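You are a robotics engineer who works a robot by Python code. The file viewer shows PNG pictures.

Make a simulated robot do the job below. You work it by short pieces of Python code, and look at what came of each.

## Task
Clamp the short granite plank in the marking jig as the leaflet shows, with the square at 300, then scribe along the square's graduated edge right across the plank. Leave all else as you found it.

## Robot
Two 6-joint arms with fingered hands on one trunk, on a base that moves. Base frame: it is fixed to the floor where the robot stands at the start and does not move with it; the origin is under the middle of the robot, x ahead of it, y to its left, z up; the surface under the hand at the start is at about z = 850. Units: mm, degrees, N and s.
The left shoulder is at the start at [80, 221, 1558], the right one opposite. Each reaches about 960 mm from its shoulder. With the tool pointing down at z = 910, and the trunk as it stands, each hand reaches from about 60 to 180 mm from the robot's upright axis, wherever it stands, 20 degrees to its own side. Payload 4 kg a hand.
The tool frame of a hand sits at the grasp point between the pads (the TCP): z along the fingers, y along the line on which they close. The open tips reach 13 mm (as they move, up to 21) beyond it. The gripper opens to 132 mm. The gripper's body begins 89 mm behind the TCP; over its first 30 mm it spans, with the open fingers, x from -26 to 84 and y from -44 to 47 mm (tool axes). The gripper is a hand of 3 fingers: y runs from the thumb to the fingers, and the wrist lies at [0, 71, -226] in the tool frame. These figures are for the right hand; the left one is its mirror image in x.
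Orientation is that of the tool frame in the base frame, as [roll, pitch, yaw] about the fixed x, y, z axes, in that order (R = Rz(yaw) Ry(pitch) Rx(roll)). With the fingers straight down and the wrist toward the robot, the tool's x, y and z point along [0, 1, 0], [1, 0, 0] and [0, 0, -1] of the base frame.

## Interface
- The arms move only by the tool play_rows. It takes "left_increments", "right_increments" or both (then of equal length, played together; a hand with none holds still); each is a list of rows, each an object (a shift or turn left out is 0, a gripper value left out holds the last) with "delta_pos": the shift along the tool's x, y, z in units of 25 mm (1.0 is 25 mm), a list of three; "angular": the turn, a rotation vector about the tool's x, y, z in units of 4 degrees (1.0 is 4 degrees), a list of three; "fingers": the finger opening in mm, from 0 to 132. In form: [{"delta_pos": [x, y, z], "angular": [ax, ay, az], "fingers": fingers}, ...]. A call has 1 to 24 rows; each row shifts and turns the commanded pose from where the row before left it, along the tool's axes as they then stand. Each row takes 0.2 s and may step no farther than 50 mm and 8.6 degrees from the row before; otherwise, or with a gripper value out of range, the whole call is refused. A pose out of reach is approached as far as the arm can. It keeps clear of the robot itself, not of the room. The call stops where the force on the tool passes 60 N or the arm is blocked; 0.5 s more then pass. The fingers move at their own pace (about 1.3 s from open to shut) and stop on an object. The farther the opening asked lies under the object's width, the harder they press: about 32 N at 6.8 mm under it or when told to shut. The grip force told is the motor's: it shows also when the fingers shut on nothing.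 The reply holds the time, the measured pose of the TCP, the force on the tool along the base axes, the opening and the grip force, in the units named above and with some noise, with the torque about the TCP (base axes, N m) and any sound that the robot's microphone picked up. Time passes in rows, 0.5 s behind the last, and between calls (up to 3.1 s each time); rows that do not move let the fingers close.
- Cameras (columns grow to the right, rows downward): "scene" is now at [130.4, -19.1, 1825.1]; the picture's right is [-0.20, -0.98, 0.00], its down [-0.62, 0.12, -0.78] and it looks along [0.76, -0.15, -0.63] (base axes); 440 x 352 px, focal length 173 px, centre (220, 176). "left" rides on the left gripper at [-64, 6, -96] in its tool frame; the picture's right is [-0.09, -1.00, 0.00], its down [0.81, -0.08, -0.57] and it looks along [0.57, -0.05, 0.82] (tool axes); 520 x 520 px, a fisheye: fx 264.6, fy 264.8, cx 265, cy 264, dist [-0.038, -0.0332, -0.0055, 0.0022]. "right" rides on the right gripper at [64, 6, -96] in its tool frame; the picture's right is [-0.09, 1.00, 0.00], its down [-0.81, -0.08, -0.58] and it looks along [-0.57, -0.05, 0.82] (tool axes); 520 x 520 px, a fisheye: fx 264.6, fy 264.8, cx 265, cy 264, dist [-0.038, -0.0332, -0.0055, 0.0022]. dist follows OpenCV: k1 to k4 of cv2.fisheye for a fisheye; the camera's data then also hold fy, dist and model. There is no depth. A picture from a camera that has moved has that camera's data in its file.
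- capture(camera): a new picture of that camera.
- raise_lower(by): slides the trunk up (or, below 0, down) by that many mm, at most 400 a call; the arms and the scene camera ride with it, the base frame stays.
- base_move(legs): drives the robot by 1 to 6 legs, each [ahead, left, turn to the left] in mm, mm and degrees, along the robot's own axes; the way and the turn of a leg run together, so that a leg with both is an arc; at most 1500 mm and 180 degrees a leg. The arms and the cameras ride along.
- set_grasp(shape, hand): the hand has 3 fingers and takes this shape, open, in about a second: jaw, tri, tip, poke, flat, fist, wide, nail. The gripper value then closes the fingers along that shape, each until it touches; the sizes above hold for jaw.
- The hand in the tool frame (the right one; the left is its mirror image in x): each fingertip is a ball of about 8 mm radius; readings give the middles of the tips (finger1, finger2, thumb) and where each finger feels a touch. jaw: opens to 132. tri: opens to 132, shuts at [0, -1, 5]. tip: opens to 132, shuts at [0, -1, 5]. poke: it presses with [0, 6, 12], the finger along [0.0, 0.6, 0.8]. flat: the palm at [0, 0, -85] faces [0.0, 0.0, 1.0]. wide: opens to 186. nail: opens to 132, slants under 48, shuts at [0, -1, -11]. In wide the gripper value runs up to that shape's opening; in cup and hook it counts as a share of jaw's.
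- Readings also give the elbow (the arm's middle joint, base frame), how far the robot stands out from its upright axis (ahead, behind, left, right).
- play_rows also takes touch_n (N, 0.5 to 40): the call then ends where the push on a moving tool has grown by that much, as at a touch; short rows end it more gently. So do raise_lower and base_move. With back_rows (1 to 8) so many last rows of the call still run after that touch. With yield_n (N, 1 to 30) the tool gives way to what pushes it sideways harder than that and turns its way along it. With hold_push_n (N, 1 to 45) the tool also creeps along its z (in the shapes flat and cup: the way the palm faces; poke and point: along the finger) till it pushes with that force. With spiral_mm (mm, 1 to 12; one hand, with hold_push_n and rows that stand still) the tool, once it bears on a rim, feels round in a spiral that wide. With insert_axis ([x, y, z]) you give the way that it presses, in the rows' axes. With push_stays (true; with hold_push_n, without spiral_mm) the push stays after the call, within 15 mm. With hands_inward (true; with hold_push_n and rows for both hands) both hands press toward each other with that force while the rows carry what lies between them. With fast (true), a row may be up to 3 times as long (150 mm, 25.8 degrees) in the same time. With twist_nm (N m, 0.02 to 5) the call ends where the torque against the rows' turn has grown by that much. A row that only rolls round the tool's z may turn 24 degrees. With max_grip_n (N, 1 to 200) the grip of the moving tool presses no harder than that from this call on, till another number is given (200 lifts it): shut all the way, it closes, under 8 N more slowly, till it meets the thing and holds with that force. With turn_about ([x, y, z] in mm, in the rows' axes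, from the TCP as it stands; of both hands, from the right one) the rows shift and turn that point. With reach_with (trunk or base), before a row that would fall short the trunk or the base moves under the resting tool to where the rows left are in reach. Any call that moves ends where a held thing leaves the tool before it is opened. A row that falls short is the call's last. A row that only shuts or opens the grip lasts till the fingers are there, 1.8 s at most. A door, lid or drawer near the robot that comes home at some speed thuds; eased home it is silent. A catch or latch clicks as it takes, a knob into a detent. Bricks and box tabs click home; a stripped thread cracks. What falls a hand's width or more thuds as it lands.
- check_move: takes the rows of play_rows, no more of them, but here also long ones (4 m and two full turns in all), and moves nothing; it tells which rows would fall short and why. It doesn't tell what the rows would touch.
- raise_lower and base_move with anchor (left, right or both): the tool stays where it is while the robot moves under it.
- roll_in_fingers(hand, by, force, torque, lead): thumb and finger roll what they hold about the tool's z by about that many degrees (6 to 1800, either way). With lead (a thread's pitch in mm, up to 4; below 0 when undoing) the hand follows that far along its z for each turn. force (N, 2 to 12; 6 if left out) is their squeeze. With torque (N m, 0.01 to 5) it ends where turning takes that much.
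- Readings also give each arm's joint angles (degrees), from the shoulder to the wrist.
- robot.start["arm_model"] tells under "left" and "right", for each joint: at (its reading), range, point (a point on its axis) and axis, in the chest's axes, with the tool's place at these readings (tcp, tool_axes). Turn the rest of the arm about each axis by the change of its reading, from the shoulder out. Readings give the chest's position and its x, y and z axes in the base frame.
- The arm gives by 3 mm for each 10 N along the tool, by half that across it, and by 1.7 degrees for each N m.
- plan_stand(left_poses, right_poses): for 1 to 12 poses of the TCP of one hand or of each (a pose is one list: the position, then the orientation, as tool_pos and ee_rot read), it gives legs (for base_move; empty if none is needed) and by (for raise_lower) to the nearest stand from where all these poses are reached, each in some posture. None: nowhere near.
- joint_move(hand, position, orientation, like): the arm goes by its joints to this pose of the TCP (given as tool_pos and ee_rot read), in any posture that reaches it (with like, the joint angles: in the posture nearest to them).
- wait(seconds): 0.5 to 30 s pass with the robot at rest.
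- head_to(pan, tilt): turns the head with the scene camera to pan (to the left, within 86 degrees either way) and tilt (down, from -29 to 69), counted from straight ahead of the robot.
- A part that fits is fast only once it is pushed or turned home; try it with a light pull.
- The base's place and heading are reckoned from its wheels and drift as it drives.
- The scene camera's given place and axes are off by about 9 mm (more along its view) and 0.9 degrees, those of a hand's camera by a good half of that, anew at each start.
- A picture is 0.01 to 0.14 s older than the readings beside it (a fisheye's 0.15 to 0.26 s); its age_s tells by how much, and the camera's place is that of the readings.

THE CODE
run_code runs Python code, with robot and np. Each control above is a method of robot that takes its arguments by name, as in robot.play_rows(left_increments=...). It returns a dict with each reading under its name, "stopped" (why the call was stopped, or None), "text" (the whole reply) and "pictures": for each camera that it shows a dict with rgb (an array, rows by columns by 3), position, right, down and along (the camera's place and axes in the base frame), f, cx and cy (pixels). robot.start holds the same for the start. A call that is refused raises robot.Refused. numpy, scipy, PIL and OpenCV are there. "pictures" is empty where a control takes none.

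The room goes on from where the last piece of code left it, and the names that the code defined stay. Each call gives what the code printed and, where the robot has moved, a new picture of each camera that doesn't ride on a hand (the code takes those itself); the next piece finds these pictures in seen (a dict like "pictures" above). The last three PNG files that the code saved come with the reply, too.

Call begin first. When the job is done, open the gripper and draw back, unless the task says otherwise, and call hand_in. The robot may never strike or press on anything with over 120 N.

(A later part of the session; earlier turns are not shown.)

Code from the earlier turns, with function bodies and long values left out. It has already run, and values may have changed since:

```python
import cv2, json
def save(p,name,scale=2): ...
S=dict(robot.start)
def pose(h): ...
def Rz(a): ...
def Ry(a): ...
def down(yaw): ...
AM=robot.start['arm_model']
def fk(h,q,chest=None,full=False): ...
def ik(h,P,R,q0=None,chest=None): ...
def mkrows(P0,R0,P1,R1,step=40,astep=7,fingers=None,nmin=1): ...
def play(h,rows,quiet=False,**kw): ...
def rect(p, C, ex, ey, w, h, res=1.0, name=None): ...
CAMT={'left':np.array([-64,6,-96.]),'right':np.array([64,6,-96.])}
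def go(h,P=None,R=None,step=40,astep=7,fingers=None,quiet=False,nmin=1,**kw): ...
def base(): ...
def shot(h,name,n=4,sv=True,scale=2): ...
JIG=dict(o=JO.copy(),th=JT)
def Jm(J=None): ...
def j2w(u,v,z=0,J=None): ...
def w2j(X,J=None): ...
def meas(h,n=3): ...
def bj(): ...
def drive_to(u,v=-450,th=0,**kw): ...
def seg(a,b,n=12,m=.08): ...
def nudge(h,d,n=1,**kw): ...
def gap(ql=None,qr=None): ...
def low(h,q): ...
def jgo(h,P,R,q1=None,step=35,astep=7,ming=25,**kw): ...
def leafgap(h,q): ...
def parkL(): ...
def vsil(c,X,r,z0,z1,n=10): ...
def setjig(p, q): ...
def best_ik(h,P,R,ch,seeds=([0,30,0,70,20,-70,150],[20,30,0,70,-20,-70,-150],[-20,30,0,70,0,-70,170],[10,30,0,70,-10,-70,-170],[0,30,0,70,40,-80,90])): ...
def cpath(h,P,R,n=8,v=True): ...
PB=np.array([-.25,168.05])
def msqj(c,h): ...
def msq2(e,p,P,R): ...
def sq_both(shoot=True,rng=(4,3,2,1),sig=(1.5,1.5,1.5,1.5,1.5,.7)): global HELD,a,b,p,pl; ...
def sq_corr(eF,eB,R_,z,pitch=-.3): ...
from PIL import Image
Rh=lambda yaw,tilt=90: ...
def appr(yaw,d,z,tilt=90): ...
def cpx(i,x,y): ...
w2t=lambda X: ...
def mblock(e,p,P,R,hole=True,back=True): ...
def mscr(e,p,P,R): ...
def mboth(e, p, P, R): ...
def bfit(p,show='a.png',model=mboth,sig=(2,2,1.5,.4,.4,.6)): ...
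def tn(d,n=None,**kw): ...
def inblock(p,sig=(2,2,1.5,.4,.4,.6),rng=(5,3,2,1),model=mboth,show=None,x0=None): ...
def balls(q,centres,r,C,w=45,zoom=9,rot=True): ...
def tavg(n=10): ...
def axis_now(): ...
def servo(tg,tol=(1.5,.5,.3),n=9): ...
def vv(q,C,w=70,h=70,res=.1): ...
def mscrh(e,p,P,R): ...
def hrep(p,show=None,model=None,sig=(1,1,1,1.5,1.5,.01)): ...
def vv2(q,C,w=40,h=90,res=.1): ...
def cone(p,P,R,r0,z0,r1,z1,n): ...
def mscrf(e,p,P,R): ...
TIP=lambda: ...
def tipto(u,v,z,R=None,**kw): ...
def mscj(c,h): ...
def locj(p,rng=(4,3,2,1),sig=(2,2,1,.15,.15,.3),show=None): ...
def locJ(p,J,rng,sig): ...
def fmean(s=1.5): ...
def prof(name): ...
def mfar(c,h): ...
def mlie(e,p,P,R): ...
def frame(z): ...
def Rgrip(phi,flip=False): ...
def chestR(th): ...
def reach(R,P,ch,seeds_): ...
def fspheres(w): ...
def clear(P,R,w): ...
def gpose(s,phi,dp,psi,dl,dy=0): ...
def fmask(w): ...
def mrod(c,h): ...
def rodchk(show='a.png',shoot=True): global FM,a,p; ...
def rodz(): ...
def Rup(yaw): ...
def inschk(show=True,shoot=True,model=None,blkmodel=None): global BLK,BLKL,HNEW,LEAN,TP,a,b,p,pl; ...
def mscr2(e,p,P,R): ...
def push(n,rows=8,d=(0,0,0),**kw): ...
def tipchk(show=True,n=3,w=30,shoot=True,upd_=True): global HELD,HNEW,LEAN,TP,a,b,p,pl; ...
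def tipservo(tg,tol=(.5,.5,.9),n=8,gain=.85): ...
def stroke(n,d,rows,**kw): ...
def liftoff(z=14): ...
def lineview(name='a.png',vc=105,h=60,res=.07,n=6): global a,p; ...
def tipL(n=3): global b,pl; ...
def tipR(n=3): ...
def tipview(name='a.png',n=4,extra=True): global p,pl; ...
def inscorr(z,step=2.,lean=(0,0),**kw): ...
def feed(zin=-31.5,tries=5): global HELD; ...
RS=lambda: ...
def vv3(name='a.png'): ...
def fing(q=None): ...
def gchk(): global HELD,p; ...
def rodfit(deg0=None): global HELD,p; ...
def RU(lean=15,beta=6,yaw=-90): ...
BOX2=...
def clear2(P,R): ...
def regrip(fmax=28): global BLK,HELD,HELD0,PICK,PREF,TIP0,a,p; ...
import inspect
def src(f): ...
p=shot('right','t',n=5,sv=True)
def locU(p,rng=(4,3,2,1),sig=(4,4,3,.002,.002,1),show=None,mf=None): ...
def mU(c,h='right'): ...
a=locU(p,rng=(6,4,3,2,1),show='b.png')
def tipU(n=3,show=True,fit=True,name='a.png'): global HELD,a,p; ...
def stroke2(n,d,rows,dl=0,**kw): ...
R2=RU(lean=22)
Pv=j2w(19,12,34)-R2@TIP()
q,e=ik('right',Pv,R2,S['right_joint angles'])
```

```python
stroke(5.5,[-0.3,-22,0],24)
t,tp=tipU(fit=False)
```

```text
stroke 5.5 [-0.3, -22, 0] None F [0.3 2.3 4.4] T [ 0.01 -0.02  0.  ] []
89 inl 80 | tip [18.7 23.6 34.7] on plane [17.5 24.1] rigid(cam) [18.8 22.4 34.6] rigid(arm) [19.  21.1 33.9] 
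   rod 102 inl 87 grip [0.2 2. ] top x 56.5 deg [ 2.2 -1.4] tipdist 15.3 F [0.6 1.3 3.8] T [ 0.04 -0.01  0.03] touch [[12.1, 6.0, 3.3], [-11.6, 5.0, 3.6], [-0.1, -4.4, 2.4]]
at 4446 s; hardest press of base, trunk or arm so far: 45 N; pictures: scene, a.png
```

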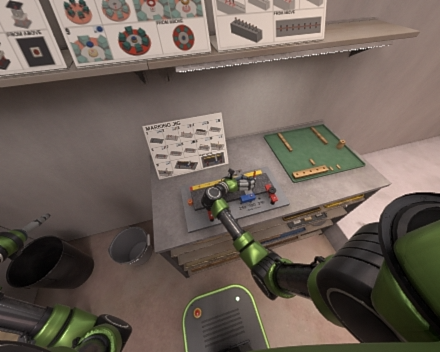

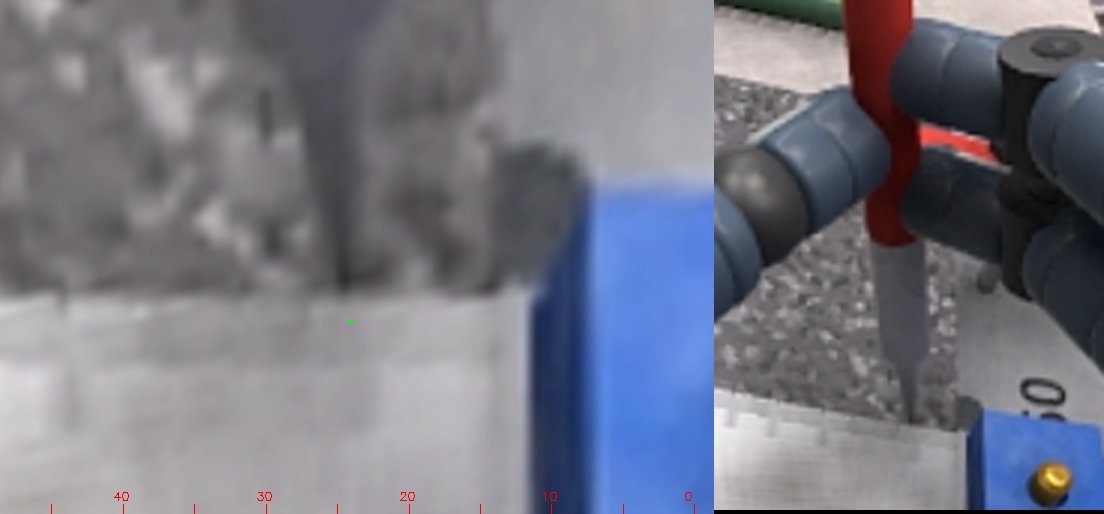

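```python
stroke(5.5,[0,-7,0],14)
t,tp=tipU(fit=False)
```

```text
stroke 5.5 [0, -7, 0] None F [0.4 1.8 5.5] T [ 0.03 -0.01 -0.02] []
93 inl 82 | tip [18.3 16.4 34.6] on plane [17.  16.9] rigid(cam) [18.6 15.  34.4] rigid(arm) [18.7 13.9 34. ] 
   rod 102 inl 88 grip [0.2 2.1] top x 56.5 deg [ 2.4 -1.2] tipdist 15.3 F [0.4 2.1 5.1] T [ 0.01 -0.02  0.01] touch [[12.3, 6.0, 2.6], [-10.4, 5.3, 2.9], [0.0, -4.4, 3.1]]
at 4451 s; hardest press of base, trunk or arm so far: 45 N; pictures: scene, a.png
```

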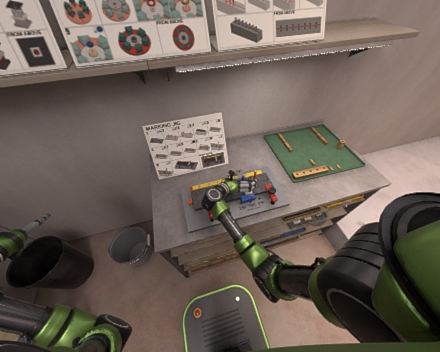

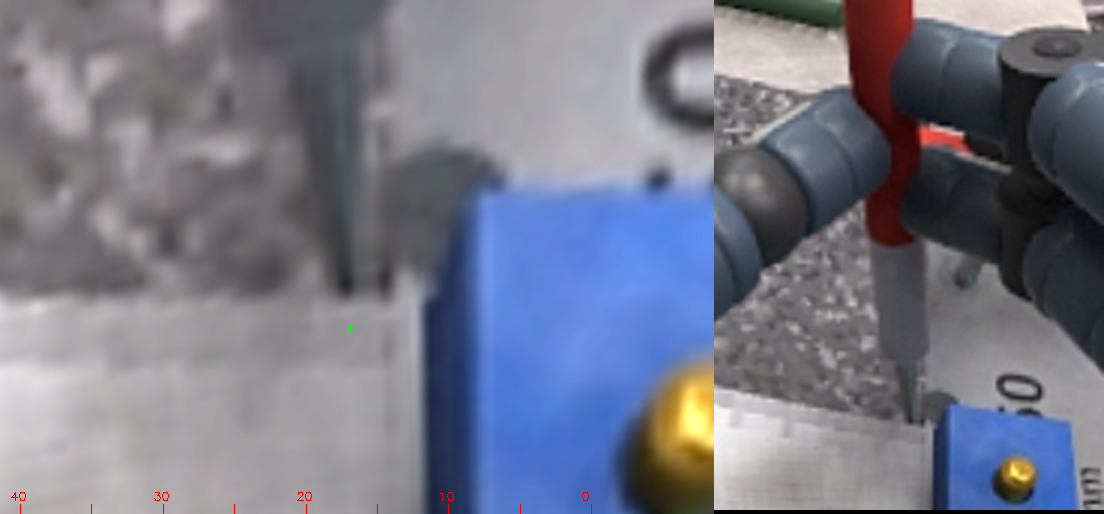

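```python
nudge('right',Jm()@np.array([0,-3.0,0]),8,quiet=True)
t,tp=tipU(fit=False)
```

```text
88 inl 76 | tip [19.1 11.6 33.3] on plane [17.  12.5] rigid(cam) [19.  10.8 33.4] rigid(arm) [18.9 10.5 33.3] 
   rod 103 inl 91 grip [-0.   2.3] top x 56.1 deg [ 1.9 -1.3] tipdist 14.9 F [-0.5  0.2 -0.8] T [-0.03 -0.02 -0.02] touch [[12.4, 5.7, 2.4], [-11.3, 5.0, 2.7], [-1.0, -4.9, 2.3]]
at 4454 s; hardest press of base, trunk or arm so far: 45 N; pictures: scene, a.png
```

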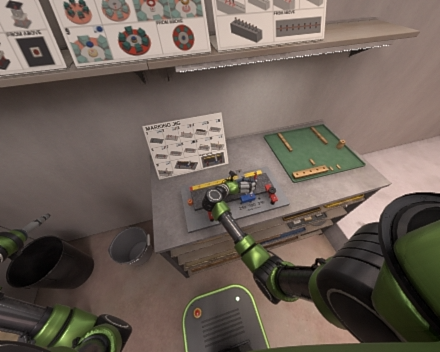

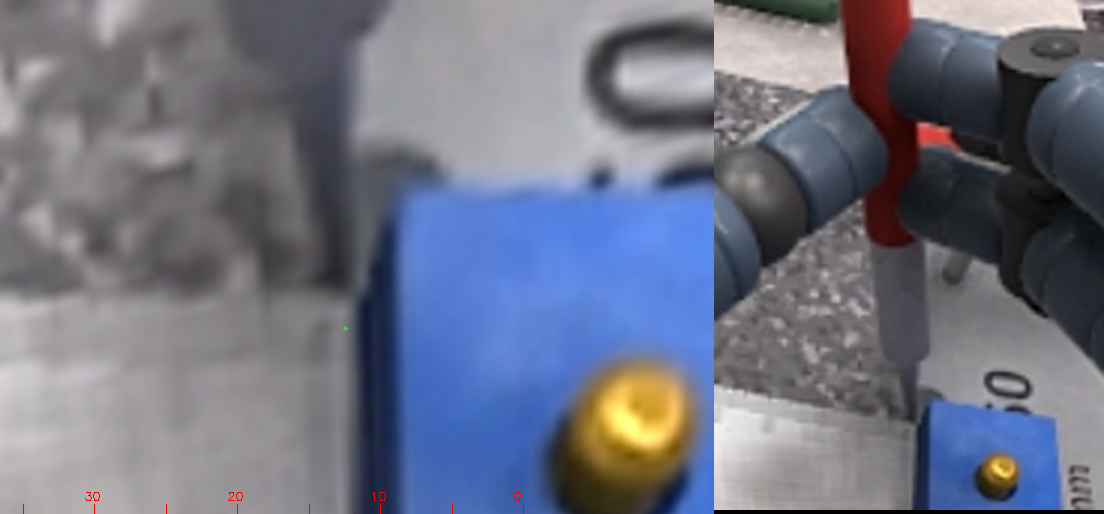

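```python
nudge('right',Jm()@np.array([1.5,1.0,8]),6,quiet=True);nudge('right',Jm()@np.array([3,5,40]),6,quiet=True)
t,tp=tipU(fit=True,show=False)
Rv=RU(lean=0,beta=35);C=j2w(40,70,215);Pv=C-Rv@CAMT['right']
q,e=ik('right',Pv,Rv,S['right_joint angles']);print(q.round(),e,w2j(Pv),w2j(Pv+Rv@TIP()),clear2(w2j(Pv),Jm().T@Rv),round(low('right',q)-873),round(leafgap('right',q)))
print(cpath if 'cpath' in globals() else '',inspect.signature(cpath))
```

```text
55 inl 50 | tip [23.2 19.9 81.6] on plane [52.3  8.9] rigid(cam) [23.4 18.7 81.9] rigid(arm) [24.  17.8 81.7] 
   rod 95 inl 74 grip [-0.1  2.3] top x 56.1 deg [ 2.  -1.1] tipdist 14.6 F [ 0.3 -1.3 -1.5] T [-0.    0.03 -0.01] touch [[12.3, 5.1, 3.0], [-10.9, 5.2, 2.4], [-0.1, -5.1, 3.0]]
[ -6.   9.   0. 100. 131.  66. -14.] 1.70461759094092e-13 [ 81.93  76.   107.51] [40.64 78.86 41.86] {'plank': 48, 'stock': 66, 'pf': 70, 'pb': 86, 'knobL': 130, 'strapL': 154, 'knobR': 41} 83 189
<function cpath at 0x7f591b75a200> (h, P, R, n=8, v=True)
at 4459 s; hardest press of base, trunk or arm so far: 45 N; pictures: scene
```

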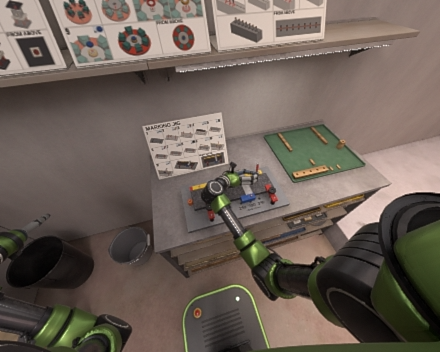

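```python
C=j2w(38,70,245);Pv=C-Rv@CAMT['right']
cpath('right',Pv,Rv)
go('right',Pv,Rv,step=10,astep=3,quiet=True)
def lineU(name='a.png',vc=70,h=124,res=.08,n=8,w=26):
    global p,a
    p=shot('right','t',n=n,sv=False);a=locU(p,rng=(6,4,3,2,1),sig=(3,3,2,.5,.5,.7));print(a['nfeat'],np.round(a['position'],1))
    im=np.ascontiguousarray(np.clip(rect(a,np.array([20,vc,36.6]),np.array([0,-1.,0]),np.array([1.,0,0]),h,w,res)*1.2,0,255).astype(np.uint8))
    for v in range(0,150,5):
        c=int((h/2-(v-vc))/res);cv2.line(im,(c,0),(c,10),(0,255,255),1)
        if v%10==0: cv2.putText(im,str(v),(c-10,24),0,.4,(0,255,255),1)
    for u in range(10,32,2):
        y=int((w/2-(u-20))/res);cv2.line(im,(0,y),(10,y),(0,255,255),1);cv2.putText(im,str(u),(12,y+4),0,.35,(0,255,255),1)
    if name: Image.fromarray(im).save(name)
    return im
lineU();save(p,'b.png',2)
```

```text
(np.float64(0.0), [-17, 7, 0, 98, 115, 74, -30], 976, 311)
    (np.float64(0.0), [-16, 8, 0, 98, 117, 74, -28], 979, 311)
    (np.float64(0.0), [-14, 8, 0, 99, 120, 73, -26], 983, 311)
    (np.float64(0.0), [-13, 9, 0, 100, 122, 72, -24], 986, 311)
    (np.float64(0.0), [-11, 9, 0, 101, 125, 72, -22], 989, 311)
    (np.float64(0.0), [-10, 10, 0, 102, 127, 71, -21], 992, 311)
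    (np.float64(0.0), [-8, 10, 0, 103, 130, 70, -19], 989, 311)
    (np.float64(0.0), [-6, 10, 0, 103, 133, 69, -17], 986, 312)
56 inl 51 [ 32.1  64.  247.4]
at 4466 s; hardest press of base, trunk or arm so far: 45 N; pictures: scene, a.png, b.png
```

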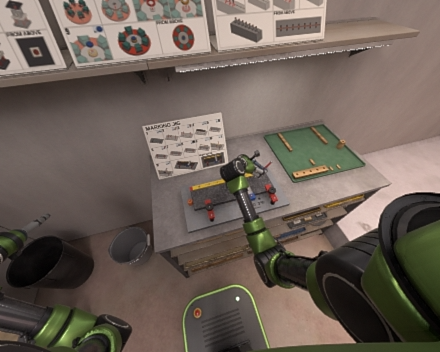

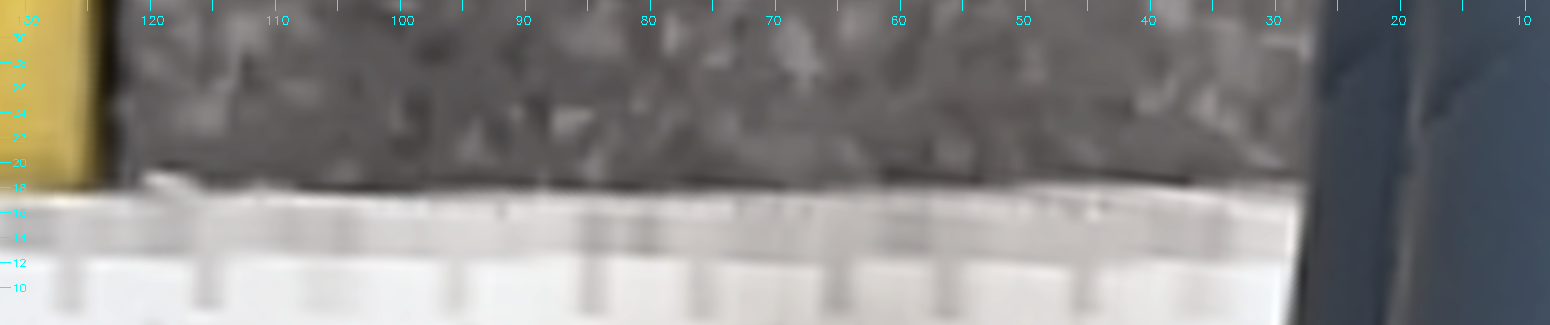

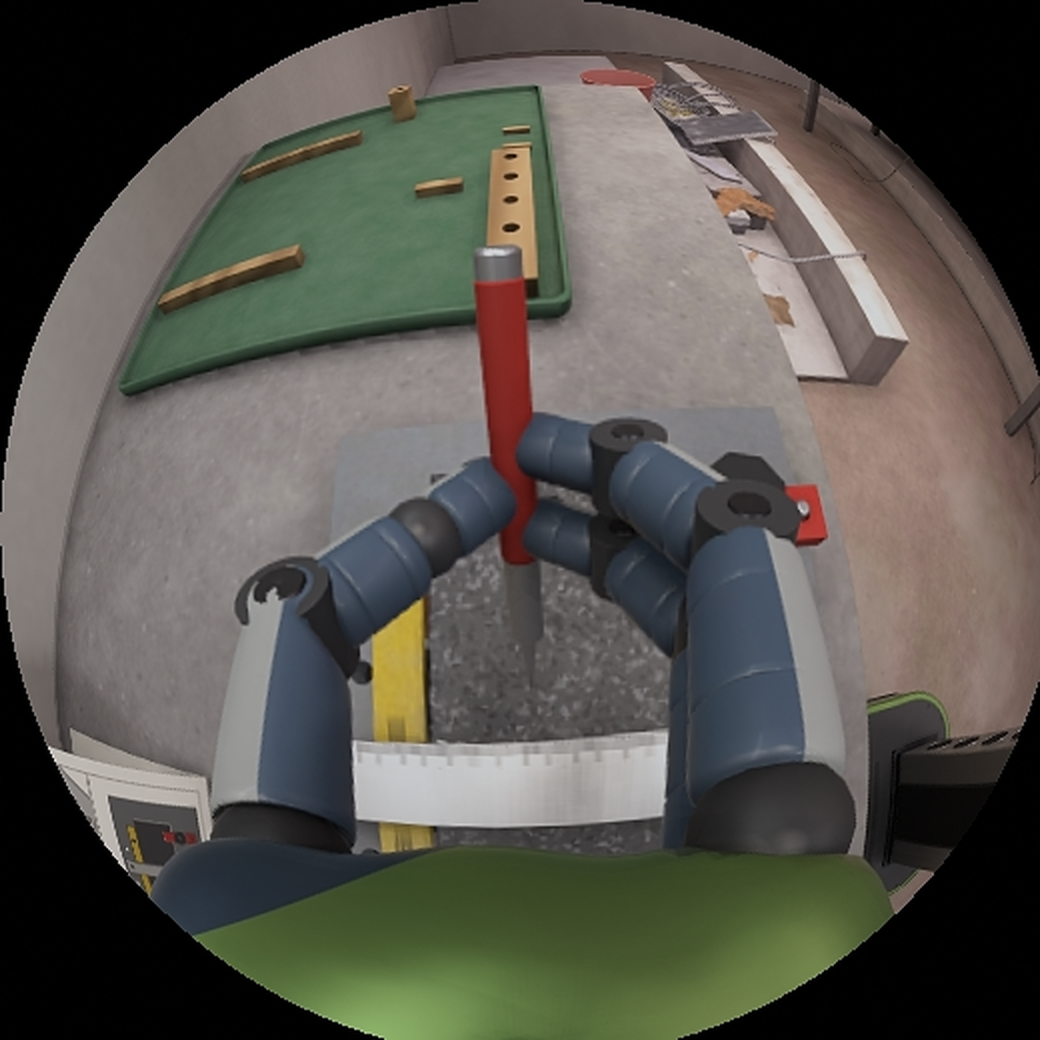

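```python
Rr=RU();go('right',j2w(22,90,140)-Rr@TIP(),Rr,step=12,astep=3,quiet=True)
qc=np.array([15,-9,0,125,68,-61,37.]);Pc,Rc=fk('right',qc);print(w2j(Pc),S['right_joint angles'])
jgo('right',Pc,Rc,qc,step=25,astep=5)
rodfit(0)
r=drive_to(130,-500);print(r['stopped'],w2j(np.r_[base()[:2],0]),w2j(pose('right')[0]))
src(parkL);print(S['left_joint angles'])
```

```text
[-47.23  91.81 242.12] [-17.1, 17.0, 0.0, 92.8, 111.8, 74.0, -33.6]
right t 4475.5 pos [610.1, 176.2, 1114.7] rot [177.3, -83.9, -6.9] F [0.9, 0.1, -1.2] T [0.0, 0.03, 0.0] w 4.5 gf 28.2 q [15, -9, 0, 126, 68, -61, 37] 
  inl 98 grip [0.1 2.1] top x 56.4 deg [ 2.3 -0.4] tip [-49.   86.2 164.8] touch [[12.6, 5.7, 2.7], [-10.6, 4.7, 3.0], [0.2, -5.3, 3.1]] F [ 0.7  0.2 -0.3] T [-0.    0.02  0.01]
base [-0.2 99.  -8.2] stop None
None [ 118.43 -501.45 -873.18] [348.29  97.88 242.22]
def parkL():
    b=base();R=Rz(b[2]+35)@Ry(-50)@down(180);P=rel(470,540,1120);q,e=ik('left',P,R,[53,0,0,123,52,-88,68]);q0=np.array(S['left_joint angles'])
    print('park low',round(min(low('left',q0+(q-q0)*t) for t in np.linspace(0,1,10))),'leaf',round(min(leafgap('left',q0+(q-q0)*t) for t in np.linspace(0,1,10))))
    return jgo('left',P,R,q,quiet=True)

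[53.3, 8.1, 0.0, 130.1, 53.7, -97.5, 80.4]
at 4480 s; hardest press of base, trunk or arm so far: 45 N; pictures: scene
```

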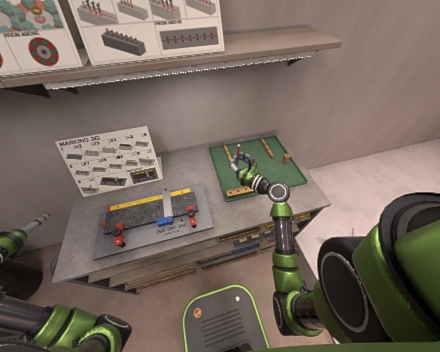

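```python
def clearL(P,R,w=30):
    c,r=fspheres(w);c=c*[-1,1,1];W=w2j(P)+c@(Jm().T@R).T
    return {k:round(float((np.linalg.norm(np.maximum(np.maximum(np.array(lo)-W,W-np.array(hi)),0),axis=1)-r).min())) for k,(lo,hi) in BOX2.items()}
q0=np.array(S['left_joint angles'])
for tl in (20,30):
  for ya in (0,-20):
    for z in (220,135):
        Rl=down(JIG['th']+ya)@Ry(tl);Pl=j2w(55,70,z)-Rl@CAMT['left']
        for s in (q0,[0,20,0,70,0,-70,-170],[0,20,0,70,0,-70,170],[0,20,0,70,0,-70,0]):
            q,e=ik('left',Pl,Rl,s)
            if e<1: print(tl,ya,z,q.round(),w2j(Pl).round(),min(clearL(Pl,Rl).values()),'gap',round(gap(ql=q)),'leaf',round(leafgap('left',q)))
```

```text
20 0 220 [-24.  33.   0.  85. 132. 111. 100.] [ 49. 163. 152.] 84 gap 138 leaf 158
20 0 220 [ -24.   33.    0.   85.  -48. -111.  -80.] [ 49. 163. 152.] 84 gap 138 leaf 158
20 0 220 [-24.  33.   0.  85. 132. 111. 100.] [ 49. 163. 152.] 84 gap 138 leaf 158
20 0 220 [ -24.   33.    0.   85.  -48. -111.  -80.] [ 49. 163. 152.] 84 gap 138 leaf 158
20 0 135 [-24.  29.   0.  77. 135. 103. 109.] [ 49. 163.  67.] 12 gap 105 leaf 114
20 0 135 [ -24.   29.    0.   77.  -45. -103.  -71.] [ 49. 163.  67.] 12 gap 105 leaf 114
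20 0 135 [-24.  29.   0.  77. 135. 103. 109.] [ 49. 163.  67.] 12 gap 105 leaf 114
20 0 135 [ -24.   29.    0.   77.  -45. -103.  -71.] [ 49. 163.  67.] 12 gap 105 leaf 114
20 -20 220 [-25.  30.   0.  90. 138. 101.  86.] [ 81. 159. 152.] 96 gap 120 leaf 145
20 -20 220 [ -25.   30.    0.   90.  -42. -101.  -94.] [ 81. 159. 152.] 96 gap 120 leaf 145
20 -20 220 [-25.  30.   0.  90. 138. 101.  86.] [ 81. 159. 152.] 96 gap 120 leaf 145
20 -20 220 [ -25.   30.    0.   90.  -42. -101.  -94.] [ 81. 159. 152.] 96 gap 120 leaf 145
20 -20 135 [-25.  26.   0.  82. 139.  92.  94.] [ 81. 159.  67.] 17 gap 101 leaf 104
20 -20 135 [-25.  26.   0.  82. -41. -92. -86.] [ 81. 159.  67.] 17 gap 101 leaf 104
20 -20 135 [-25.  26.   0.  82. 139.  92.  94.] [ 81. 159.  67.] 17 gap 101 leaf 104
20 -20 135 [-25.  26.   0.  82. -41. -92. -86.] [ 81. 159.  67.] 17 gap 101 leaf 104
30 0 220 [-25.  30.   0.  91. 129. 106. 104.] [ 49. 173. 169.] 102 gap 136 leaf 157
30 0 220 [ -25.   30.    0.   91.  -51. -106.  -76.] [ 49. 173. 169.] 102 gap 136 leaf 157
30 0 220 [-25.  30.   0.  91. 129. 106. 104.] [ 49. 173. 169.] 102 gap 136 leaf 157
30 0 220 [ -25.   30.    0.   91.  -51. -106.  -76.] [ 49. 173. 169.] 102 gap 136 leaf 157
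30 0 135 [-25.  26.   0.  83. 131.  98. 114.] [ 49. 173.  84.] 23 gap 103 leaf 113
30 0 135 [-25.  26.   0.  83. -49. -98. -66.] [ 49. 173.  84.] 23 gap 103 leaf 113
30 0 135 [-25.  26.   0.  83. 131.  98. 114.] [ 49. 173.  84.] 23 gap 103 leaf 113
30 0 135 [-25.  26.   0.  83. -49. -98. -66.] [ 49. 173.  84.] 23 gap 103 leaf 113
30 -20 220 [-25.  27.   0.  96. 137.  95.  91.] [ 85. 169. 169.] 115 gap 115 leaf 147
30 -20 220 [-25.  27.   0.  96. -43. -95. -89.] [ 85. 169. 169.] 115 gap 115 leaf 147
30 -20 220 [-25.  27.   0.  96. 137.  95.  91.] [ 85. 169. 169.] 115 gap 115 leaf 147
30 -20 220 [-25.  27.   0.  96. -43. -95. -89.] [ 85. 169. 169.] 115 gap 115 leaf 147
30 -20 135 [-25.  22.   0.  88. 138.  86. 100.] [ 85. 169.  84.] 37 gap 111 leaf 106
30 -20 135 [-25.  22.   0.  88. -42. -86. -80.] [ 85. 169.  84.] 37 gap 111 leaf 106
30 -20 135 [-25.  22.   0.  88. 138.  86. 100.] [ 85. 169.  84.] 37 gap 111 leaf 106
30 -20 135 [-25.  22.   0.  88. -42. -86. -80.] [ 85. 169.  84.] 37 gap 111 leaf 106
at 4480 s; hardest press of base, trunk or arm so far: 45 N; pictures: none, as the robot has not moved
```

```python
for tl in (20,30):
  for ya in (90,70,50):
    for z in (230,135):
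        Rl=down(JIG['th']+ya)@Ry(tl);Pl=j2w(50,70,z)-Rl@CAMT['left'];seen_=[]
        for s in (q0,[0,20,0,70,0,-70,-170],[0,20,0,70,0,-70,170],[0,20,0,70,0,-70,0]):
            q,e=ik('left',Pl,Rl,s)
            if e<1 and not any(np.abs(q-x).max()<2 for x in seen_):
                seen_.append(q);ts=np.linspace(0,1,12)
                print(tl,ya,z,q.round(),w2j(Pl).round(),min(clearL(Pl,Rl).values()),'gap',round(gap(ql=q)),'leaf',round(leafgap('left',q)),'| path low',round(min(low('left',q0+(q-q0)*t) for t in ts)-873),'leaf',round(min(leafgap('left',q0+(q-q0)*t) for t in ts)),'gap',round(min(gap(ql=q0+(q-q0)*t) for t in ts)))
print(AM['left']['range'])
```

```text
[[-107.0, 107.0], [-66.0, 124.0], [0.0, 0.0], [2.0, 147.0], [-164.0, 164.0], [-115.0, 115.0], [-172.0, 172.0]]
at 4480 s; hardest press of base, trunk or arm so far: 45 N; pictures: none, as the robot has not moved
```

```python
print(Jm().T@down(JIG['th']),Jm().T@down(JIG['th']+90))
ch0=np.array(S['chest position'])
for du in (0,100,200):
 ch=ch0+Jm()@np.array([du,50,0])
 for tl in (10,30):
  for ya in (90,60,30,-30,-60,-90):
        Rl=down(JIG['th']+ya)@Ry(tl);Pl=j2w(50,70,135)-Rl@CAMT['left']
        o=best_ik('left',Pl,Rl,ch,seeds=(q0,[0,20,0,70,0,-70,-170],[0,20,0,70,0,-70,170],[0,20,0,70,0,-70,0],[0,20,0,70,120,90,100]))
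        print(du,tl,ya,w2j(Pl).round(),o)
```

```text
[[-0.  1.  0.]
 [ 1.  0. -0.]
 [-0.  0. -1.]] [[-1. -0. -0.]
 [-0.  1.  0.]
 [ 0.  0. -1.]]
0 10 90 [-30.  64.  52.] []
0 10 60 [-22. 105.  52.] []
0 10 30 [  5. 136.  52.] []
0 10 -30 [ 85. 142.  52.] [[-27, 21, 0, 90, 140, 96, 81], [-27, 21, 0, 90, -40, -96, -99]]
0 10 -60 [116. 115.  52.] [[-29, 15, 0, 98, -29, -83, -122], [-28, 15, 0, 98, 151, 83, 58]]
0 10 -90 [130.  76.  52.] [[-27, 10, 0, 106, -10, -75, -150]]
0 30 90 [-53.  64.  84.] []
0 30 60 [-43. 117.  84.] []
0 30 30 [ -7. 157.  84.] []
0 30 -30 [ 97. 163.  84.] [[-27, 14, 0, 101, 141, 84, 91], [-27, 14, 0, 101, -39, -84, -89]]
0 30 -60 [137. 127.  84.] [[-25, 9, 0, 107, -19, -71, -115], [-25, 9, 0, 107, 161, 71, 65]]
0 30 -90 [153.  76.  84.] [[-21, 7, 0, 110, 8, -69, -148]]
100 10 90 [-30.  64.  52.] []
100 10 60 [-22. 105.  52.] []
100 10 30 [  5. 136.  52.] []
100 10 -30 [ 85. 142.  52.] [[-16, 15, 0, 98, -36, -92, -108], [-16, 15, 0, 98, 144, 92, 71]]
100 10 -60 [116. 115.  52.] [[-17, 10, 0, 106, -22, -80, -133], [-17, 10, 0, 106, 158, 80, 47]]
100 10 -90 [130.  76.  52.] [[-14, 4, 0, 112, -1, -76, -163]]
100 30 90 [-53.  64.  84.] []
100 30 60 [-43. 117.  84.] []
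100 30 30 [ -7. 157.  84.] [[-14, 18, 0, 95, 127, 114, 122], [-14, 18, 0, 95, -53, -114, -58]]
100 30 -30 [ 97. 163.  84.] [[-15, 9, 0, 108, 148, 79, 81], [-15, 9, 0, 108, -32, -79, -99]]
100 30 -60 [137. 127.  84.] [[-12, 5, 0, 113, -8, -70, -128]]
100 30 -90 [153.  76.  84.] [[-7, 3, 0, 114, 19, -73, -160]]
200 10 90 [-30.  64.  52.] []
200 10 60 [-22. 105.  52.] []
200 10 30 [  5. 136.  52.] [[1, 22, 0, 88, 136, 116, 104], [1, 22, 0, 88, -44, -116, -76]]
200 10 -30 [ 85. 142.  52.] [[-4, 13, 0, 101, -31, -87, -118], [-4, 13, 0, 101, 149, 87, 62]]
200 10 -60 [116. 115.  52.] [[-3, 7, 0, 109, -14, -77, -145]]
200 10 -90 [130.  76.  52.] []
200 30 90 [-53.  64.  84.] []
200 30 60 [-43. 117.  84.] []
200 30 30 [ -7. 157.  84.] [[-2, 16, 0, 98, 129, 106, 114], [-2, 16, 0, 98, -51, -106, -66]]
200 30 -30 [ 97. 163.  84.] [[-1, 7, 0, 110, 157, 74, 69], [-1, 7, 0, 110, -23, -74, -111]]
200 30 -60 [137. 127.  84.] [[3, 4, 0, 114, 3, -69, -142]]
200 30 -90 [153.  76.  84.] [[8, 4, 0, 114, 29, -78, -173]]
at 4480 s; hardest press of base, trunk or arm so far: 45 N; pictures: none, as the robot has not moved
```

```python
Rl=down(JIG['th']-20)@Ry(35)
for C in ([48,0,220],[48,0,125],[48,55,120]):
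    Pl=j2w(*C)-Rl@CAMT['left'];q,e=ik('left',Pl,Rl,[-27,14,0,101,-39,-84,-89]);ts=np.linspace(0,1,16)
    print(q.round(),round(e,1),w2j(Pl).round(),clearL(Pl,Rl,130),'gap',round(gap(ql=q)),'leaf',round(leafgap('left',q)),'| path low',round(min(low('left',q0+(q-q0)*t) for t in ts)-873),'leaf',round(min(leafgap('left',q0+(q-q0)*t) for t in ts)),'gap',round(min(gap(ql=q0+(q-q0)*t) for t in ts)))
Pl=j2w(48,0,220)-Rl@CAMT['left'];q,e=ik('left',Pl,Rl,[-27,14,0,101,-39,-84,-89])
for t in np.linspace(0,1,9): print(w2j(fk('left',q0+(q-q0)*t)[0]).round(),round(leafgap('left',q0+(q-q0)*t)))
```

```text
[-28.  16.   0. 112. -45. -97. -88.] 0.0 [ 79. 103. 178.] {'plank': 120, 'stock': 150, 'pf': 147, 'pb': 113, 'knobL': 240, 'strapL': 244, 'knobR': 106} gap 104 leaf 205 | path low 152 leaf 171 gap 104
[-28.  10.   0. 104. -44. -87. -77.] 0.0 [ 79. 103.  83.] {'plank': 26, 'stock': 58, 'pf': 58, 'pb': 31, 'knobL': 202, 'strapL': 202, 'knobR': 41} gap 145 leaf 157 | path low 57 leaf 136 gap 145
[-25.  17.   0.  93. -43. -82. -77.] 0.0 [ 79. 158.  78.] {'plank': 21, 'stock': 62, 'pf': 68, 'pb': 16, 'knobL': 222, 'strapL': 223, 'knobR': 49} gap 125 leaf 109 | path low 52 leaf 95 gap 125
[-422.  -33.  246.] 335
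[-401.   24.  251.] 288
[-357.   79.  257.] 247
[-291.  127.  260.] 214
[-209.  159.  255.] 189
[-121.  173.  239.] 174
[-39. 165. 217.] 171
[ 29. 140. 194.] 180
[ 79. 103. 178.] 205
at 4480 s; hardest press of base, trunk or arm so far: 45 N; pictures: none, as the robot has not moved
```

```python
jgo('left',Pl,Rl,q,quiet=True)
pl=shot('left','tl',n=4,sv=True)
J0=dict(o=JIG['o'].copy(),th=JIG['th'])
b=locj(pl,rng=(12,9,6,4,3,2,1),sig=(8,8,3,.3,.3,1),show='b.png');print(b['nfeat'],np.round(b['position'],1),w2j(pl['position']))
```

```text
40 inl 40 [ 42.9  22.3 205.2] [ 47.55  13.49 221.7 ]
at 4490 s; hardest press of base, trunk or arm so far: 45 N; pictures: scene, tl.png, b.png
```

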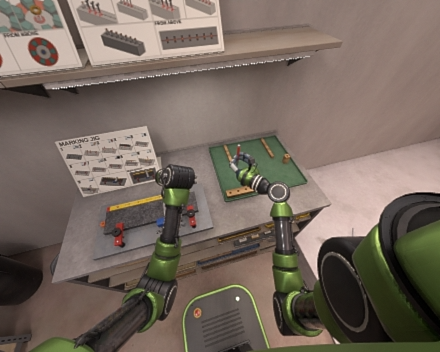

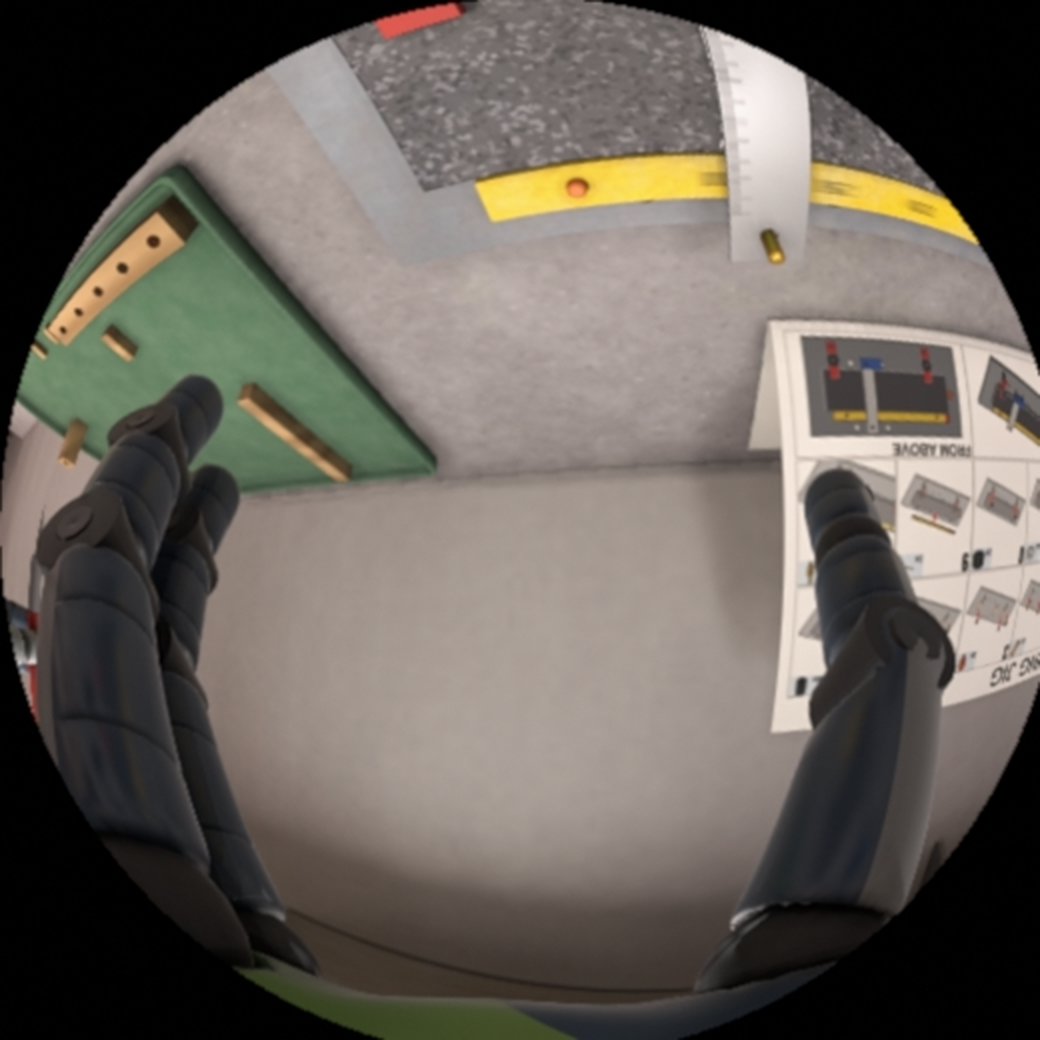

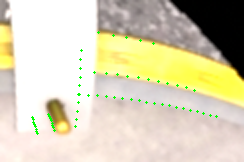

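```python
def mL(c,h='left'):
    return np.vstack([seg([-18.2,20,38.8],[-18.2,185,38.8],34,.02),seg([17.8,130,38.8],[17.8,185,38.8],10,.02),
      seg([28,149,33],[105,149,33],14,.02),seg([-120,149,33],[-28,149,33],14,.02),seg([28,125.2,36.6],[105,125.2,36.6],14,.02),seg([-120,125.2,36.6],[-28,125.2,36.6],14,.02),seg([137.2,60,36.6],[137.2,120,36.6],10),vsil(c,PB,3.6,43,54,4)])
b=locU(pl,rng=(14,10,7,4,3,2,1),sig=(8,8,2,.3,.3,1),show='b.png',mf=mL);print(b['nfeat'],np.round(b['position'],1),w2j(pl['position']))
dJ=np.array(b['position'])-w2j(pl['position'])
Rl=down(JIG['th']-15)@Ry(30);C=np.array([45,-20,150.])
Pl=j2w(*(C-dJ*[1,1,0]))-Rl@CAMT['left'];q,e=ik('left',Pl,Rl,S['left_joint angles']);print(q.round(),e,clearL(Pl,Rl,130),gap(ql=q))
if e<1 and min(clearL(Pl,Rl,130).values())>25:
    go('left',Pl,Rl,step=12,astep=3,quiet=True);pl=shot('left','tl',n=6,sv=True)
```

```text
85 inl 72 [ 64.   31.2 222.5] [ 47.55  13.49 221.7 ]
[-28.   8.   0. 111. -46. -97. -81.] 2.83948095069937e-13 {'plank': 40, 'stock': 76, 'pf': 81, 'pb': 81, 'knobL': 165, 'strapL': 169, 'knobR': 21} 163.0142024643681
at 4490 s; hardest press of base, trunk or arm so far: 45 N; pictures: b.png
```

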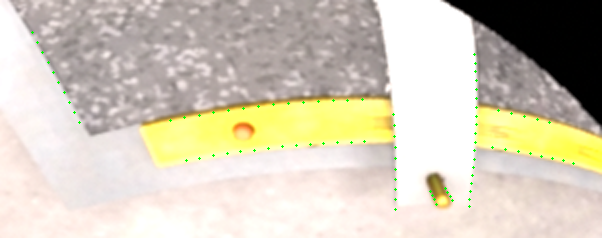

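```python
print(CAMT['left'],pl['tool'][1].T@(np.array(pl['position'])-pl['tool'][0]),w2j(pl['tool'][0]),b['tool'][0],base())
setjig(pl,b);JL=dict(o=JIG['o'].copy(),th=JIG['th']);print(JL,J0)
Rl=down(JIG['th']-15)@Ry(30);C=np.array([42,-15,150.])
Pl=j2w(*C)-Rl@CAMT['left'];q,e=ik('left',Pl,Rl,S['left_joint angles']);print(q.round(),e,clearL(Pl,Rl,130),gap(ql=q))
if e<1 and min(clearL(Pl,Rl,130).values())>20:
    go('left',Pl,Rl,step=12,astep=3,quiet=True,touch_n=8);pl=shot('left','tl',n=6,sv=True)
```

```text
[-64.   6. -96.] [-52.93   0.89 -88.56] [ 78.9  102.27 179.52] [ 90.98 118.78 174.97] [-0.2 99.  -8.1]
{'o': array([501.67, 160.99, 877.73]), 'th': np.float64(-9.969572783964239)} {'o': array([513.11, 143.69, 873.18]), 'th': np.float64(-8.313299593776307)}
[-27.   9.   0. 111. -45. -96. -83.] 2.681468479825219e-13 {'plank': 40, 'stock': 80, 'pf': 79, 'pb': 59, 'knobL': 185, 'strapL': 187, 'knobR': 41} 162.02626622714527
at 4497 s; hardest press of base, trunk or arm so far: 45 N; pictures: scene, tl.png
```

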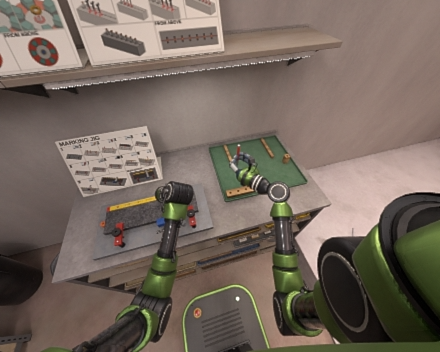

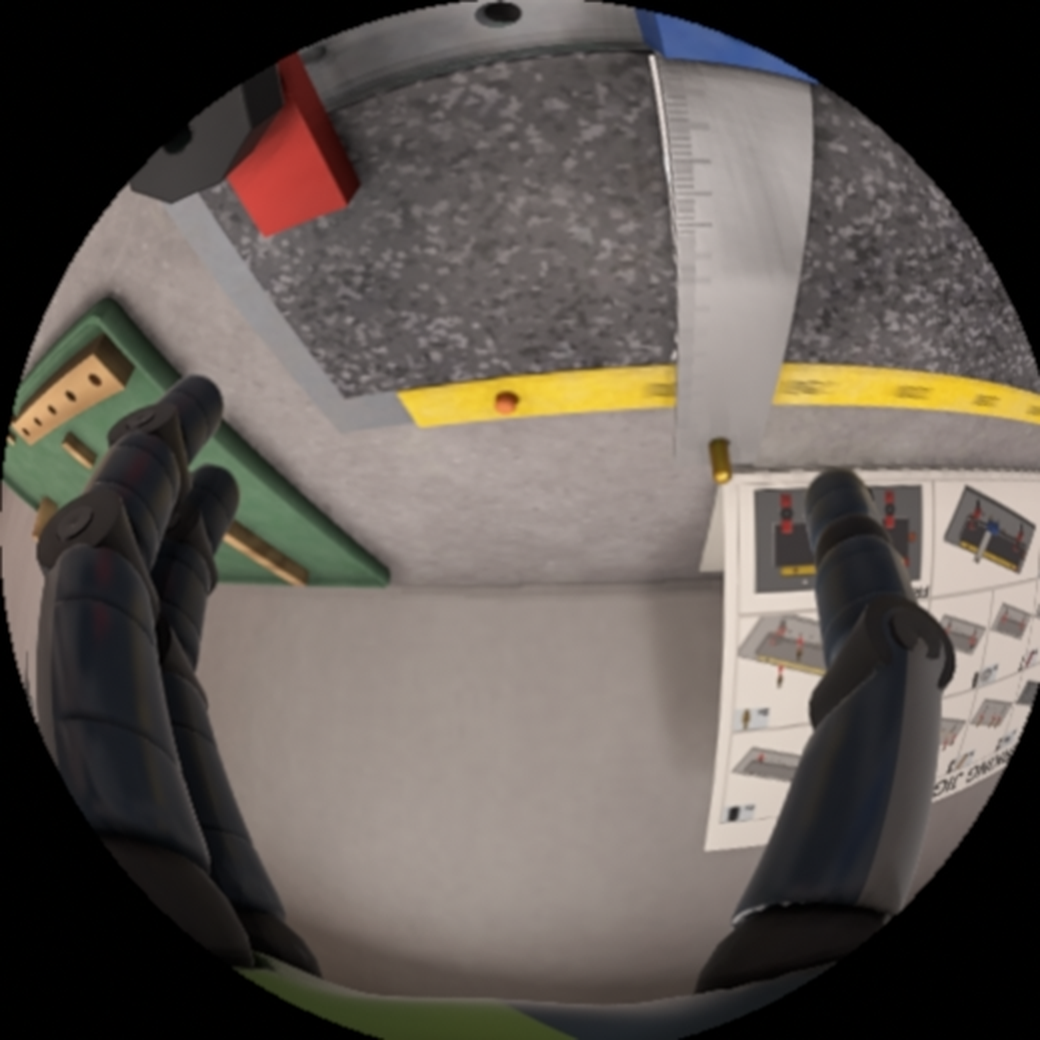

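```python
def mL(c,h='left'):
    return np.vstack([seg([-18.2,20,38.8],[-18.2,120,38.8],24,.02),seg([17.8,130,38.8],[17.8,147,38.8],4,.02),seg([-18.2,130,38.8],[-18.2,147,38.8],4,.02),
      seg([28,149,33],[105,149,33],14,.02),seg([-120,149,33],[-28,149,33],14,.02),seg([28,125.2,36.6],[105,125.2,36.6],14,.02),seg([-120,125.2,36.6],[-28,125.2,36.6],14,.02),seg([137.2,80,36.6],[137.2,120,36.6],10),vsil(c,PB,3.6,43,54,4),seg([25,15.8,36.6],[80,15.8,36.6],10)])
def lineL(name='a.png',vc=70,h=124,res=.08,w=20,shoot=True,n=6,show=None):
    global pl,b
    if shoot: pl=shot('left','tl',n=n,sv=False)
    b=locU(pl,rng=(7,5,3,2,1),sig=(4,4,3,.7,.7,1),mf=mL,show=show);print(b['nfeat'],np.round(b['position'],1))
    im=np.ascontiguousarray(np.clip(rect(b,np.array([20,vc,36.6]),np.array([0,-1.,0]),np.array([1.,0,0]),h,w,res)*1.1,0,255).astype(np.uint8))
    for v in range(0,150,5):
        c=int((h/2-(v-vc))/res);cv2.line(im,(c,0),(c,10),(0,255,255),1)
        if v%10==0: cv2.putText(im,str(v),(c-10,24),0,.4,(0,255,255),1)
    for u in range(12,30,2):
        y=int((w/2-(u-20))/res);cv2.line(im,(0,y),(10,y),(0,255,255),1);cv2.putText(im,str(u),(12,y+4),0,.35,(0,255,255),1)
    if name: Image.fromarray(im).save(name)
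    return im
lineL(shoot=False,show='b.png')
Image.fromarray(cv2.resize(np.rot90(pl['rgb'][15:200,305:365],-1),None,fx=8,fy=8,interpolation=cv2.INTER_CUBIC)).save('c.png')
```

```text
86 inl 70 [ 37.7   9.4 154.1]
at 4497 s; hardest press of base, trunk or arm so far: 45 N; pictures: b.png, a.png, c.png
```

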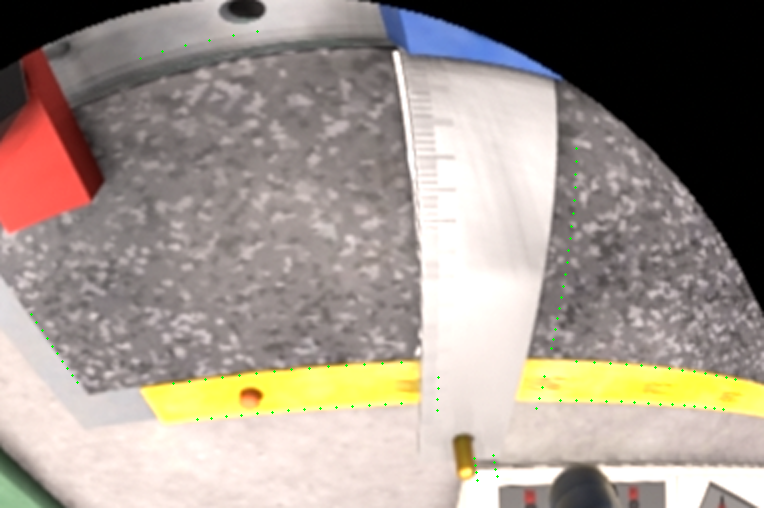

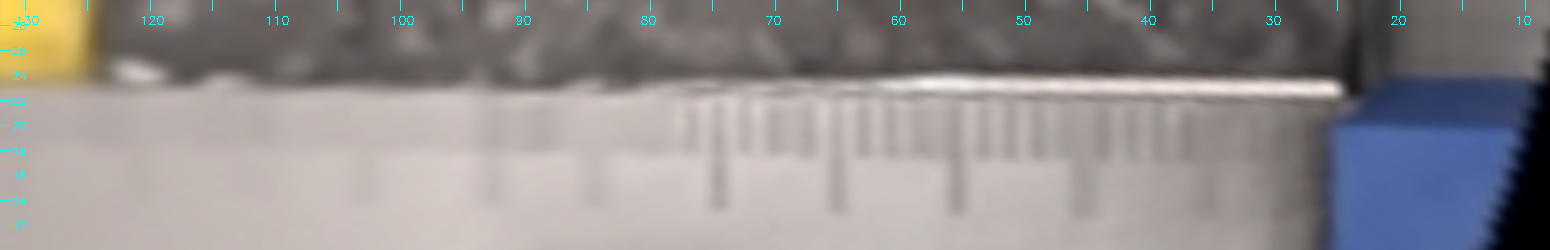

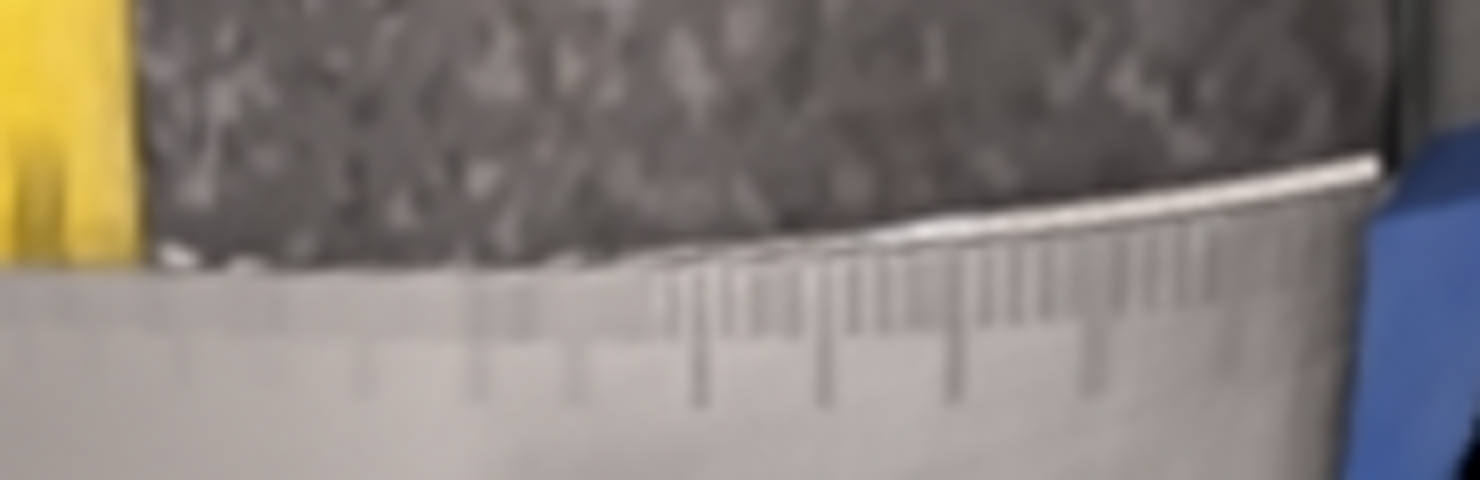

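```python
b=locU(pl,rng=(22,16,12,8,5,3,2,1),sig=(8,8,3,1,1,1.5),mf=mL,show='b.png');print(b['nfeat'],np.round(b['position'],1),w2j(pl['position']))
Pl=pose('left')[0]+Jm()@np.array([12,55,-8.]);q,e=ik('left',Pl,Rl,S['left_joint angles']);print(q.round(),e,clearL(Pl,Rl,130),gap(ql=q),leafgap('left',q))
if e<1 and min(clearL(Pl,Rl,130).values())>20:
    go('left',Pl,Rl,step=12,astep=3,quiet=True,touch_n=8);pl=shot('left','tl',n=6,sv=True)
    Image.fromarray(cv2.resize(np.rot90(pl['rgb'][15:160,290:400],-1),None,fx=10,fy=10,interpolation=cv2.INTER_CUBIC)).save('c.png')
```

```text
78 inl 66 [ 32.9  -7.8 152. ] [ 41.14   1.02 149.4 ]
[-26.  16.   0.  99. -44. -92. -81.] 2.011548917501979e-13 {'plank': 34, 'stock': 80, 'pf': 83, 'pb': 22, 'knobL': 221, 'strapL': 216, 'knobR': 58} 133.9812700737642 143.0202008224272
at 4503 s; hardest press of base, trunk or arm so far: 45 N; pictures: scene, b.png, tl.png, c.png
```

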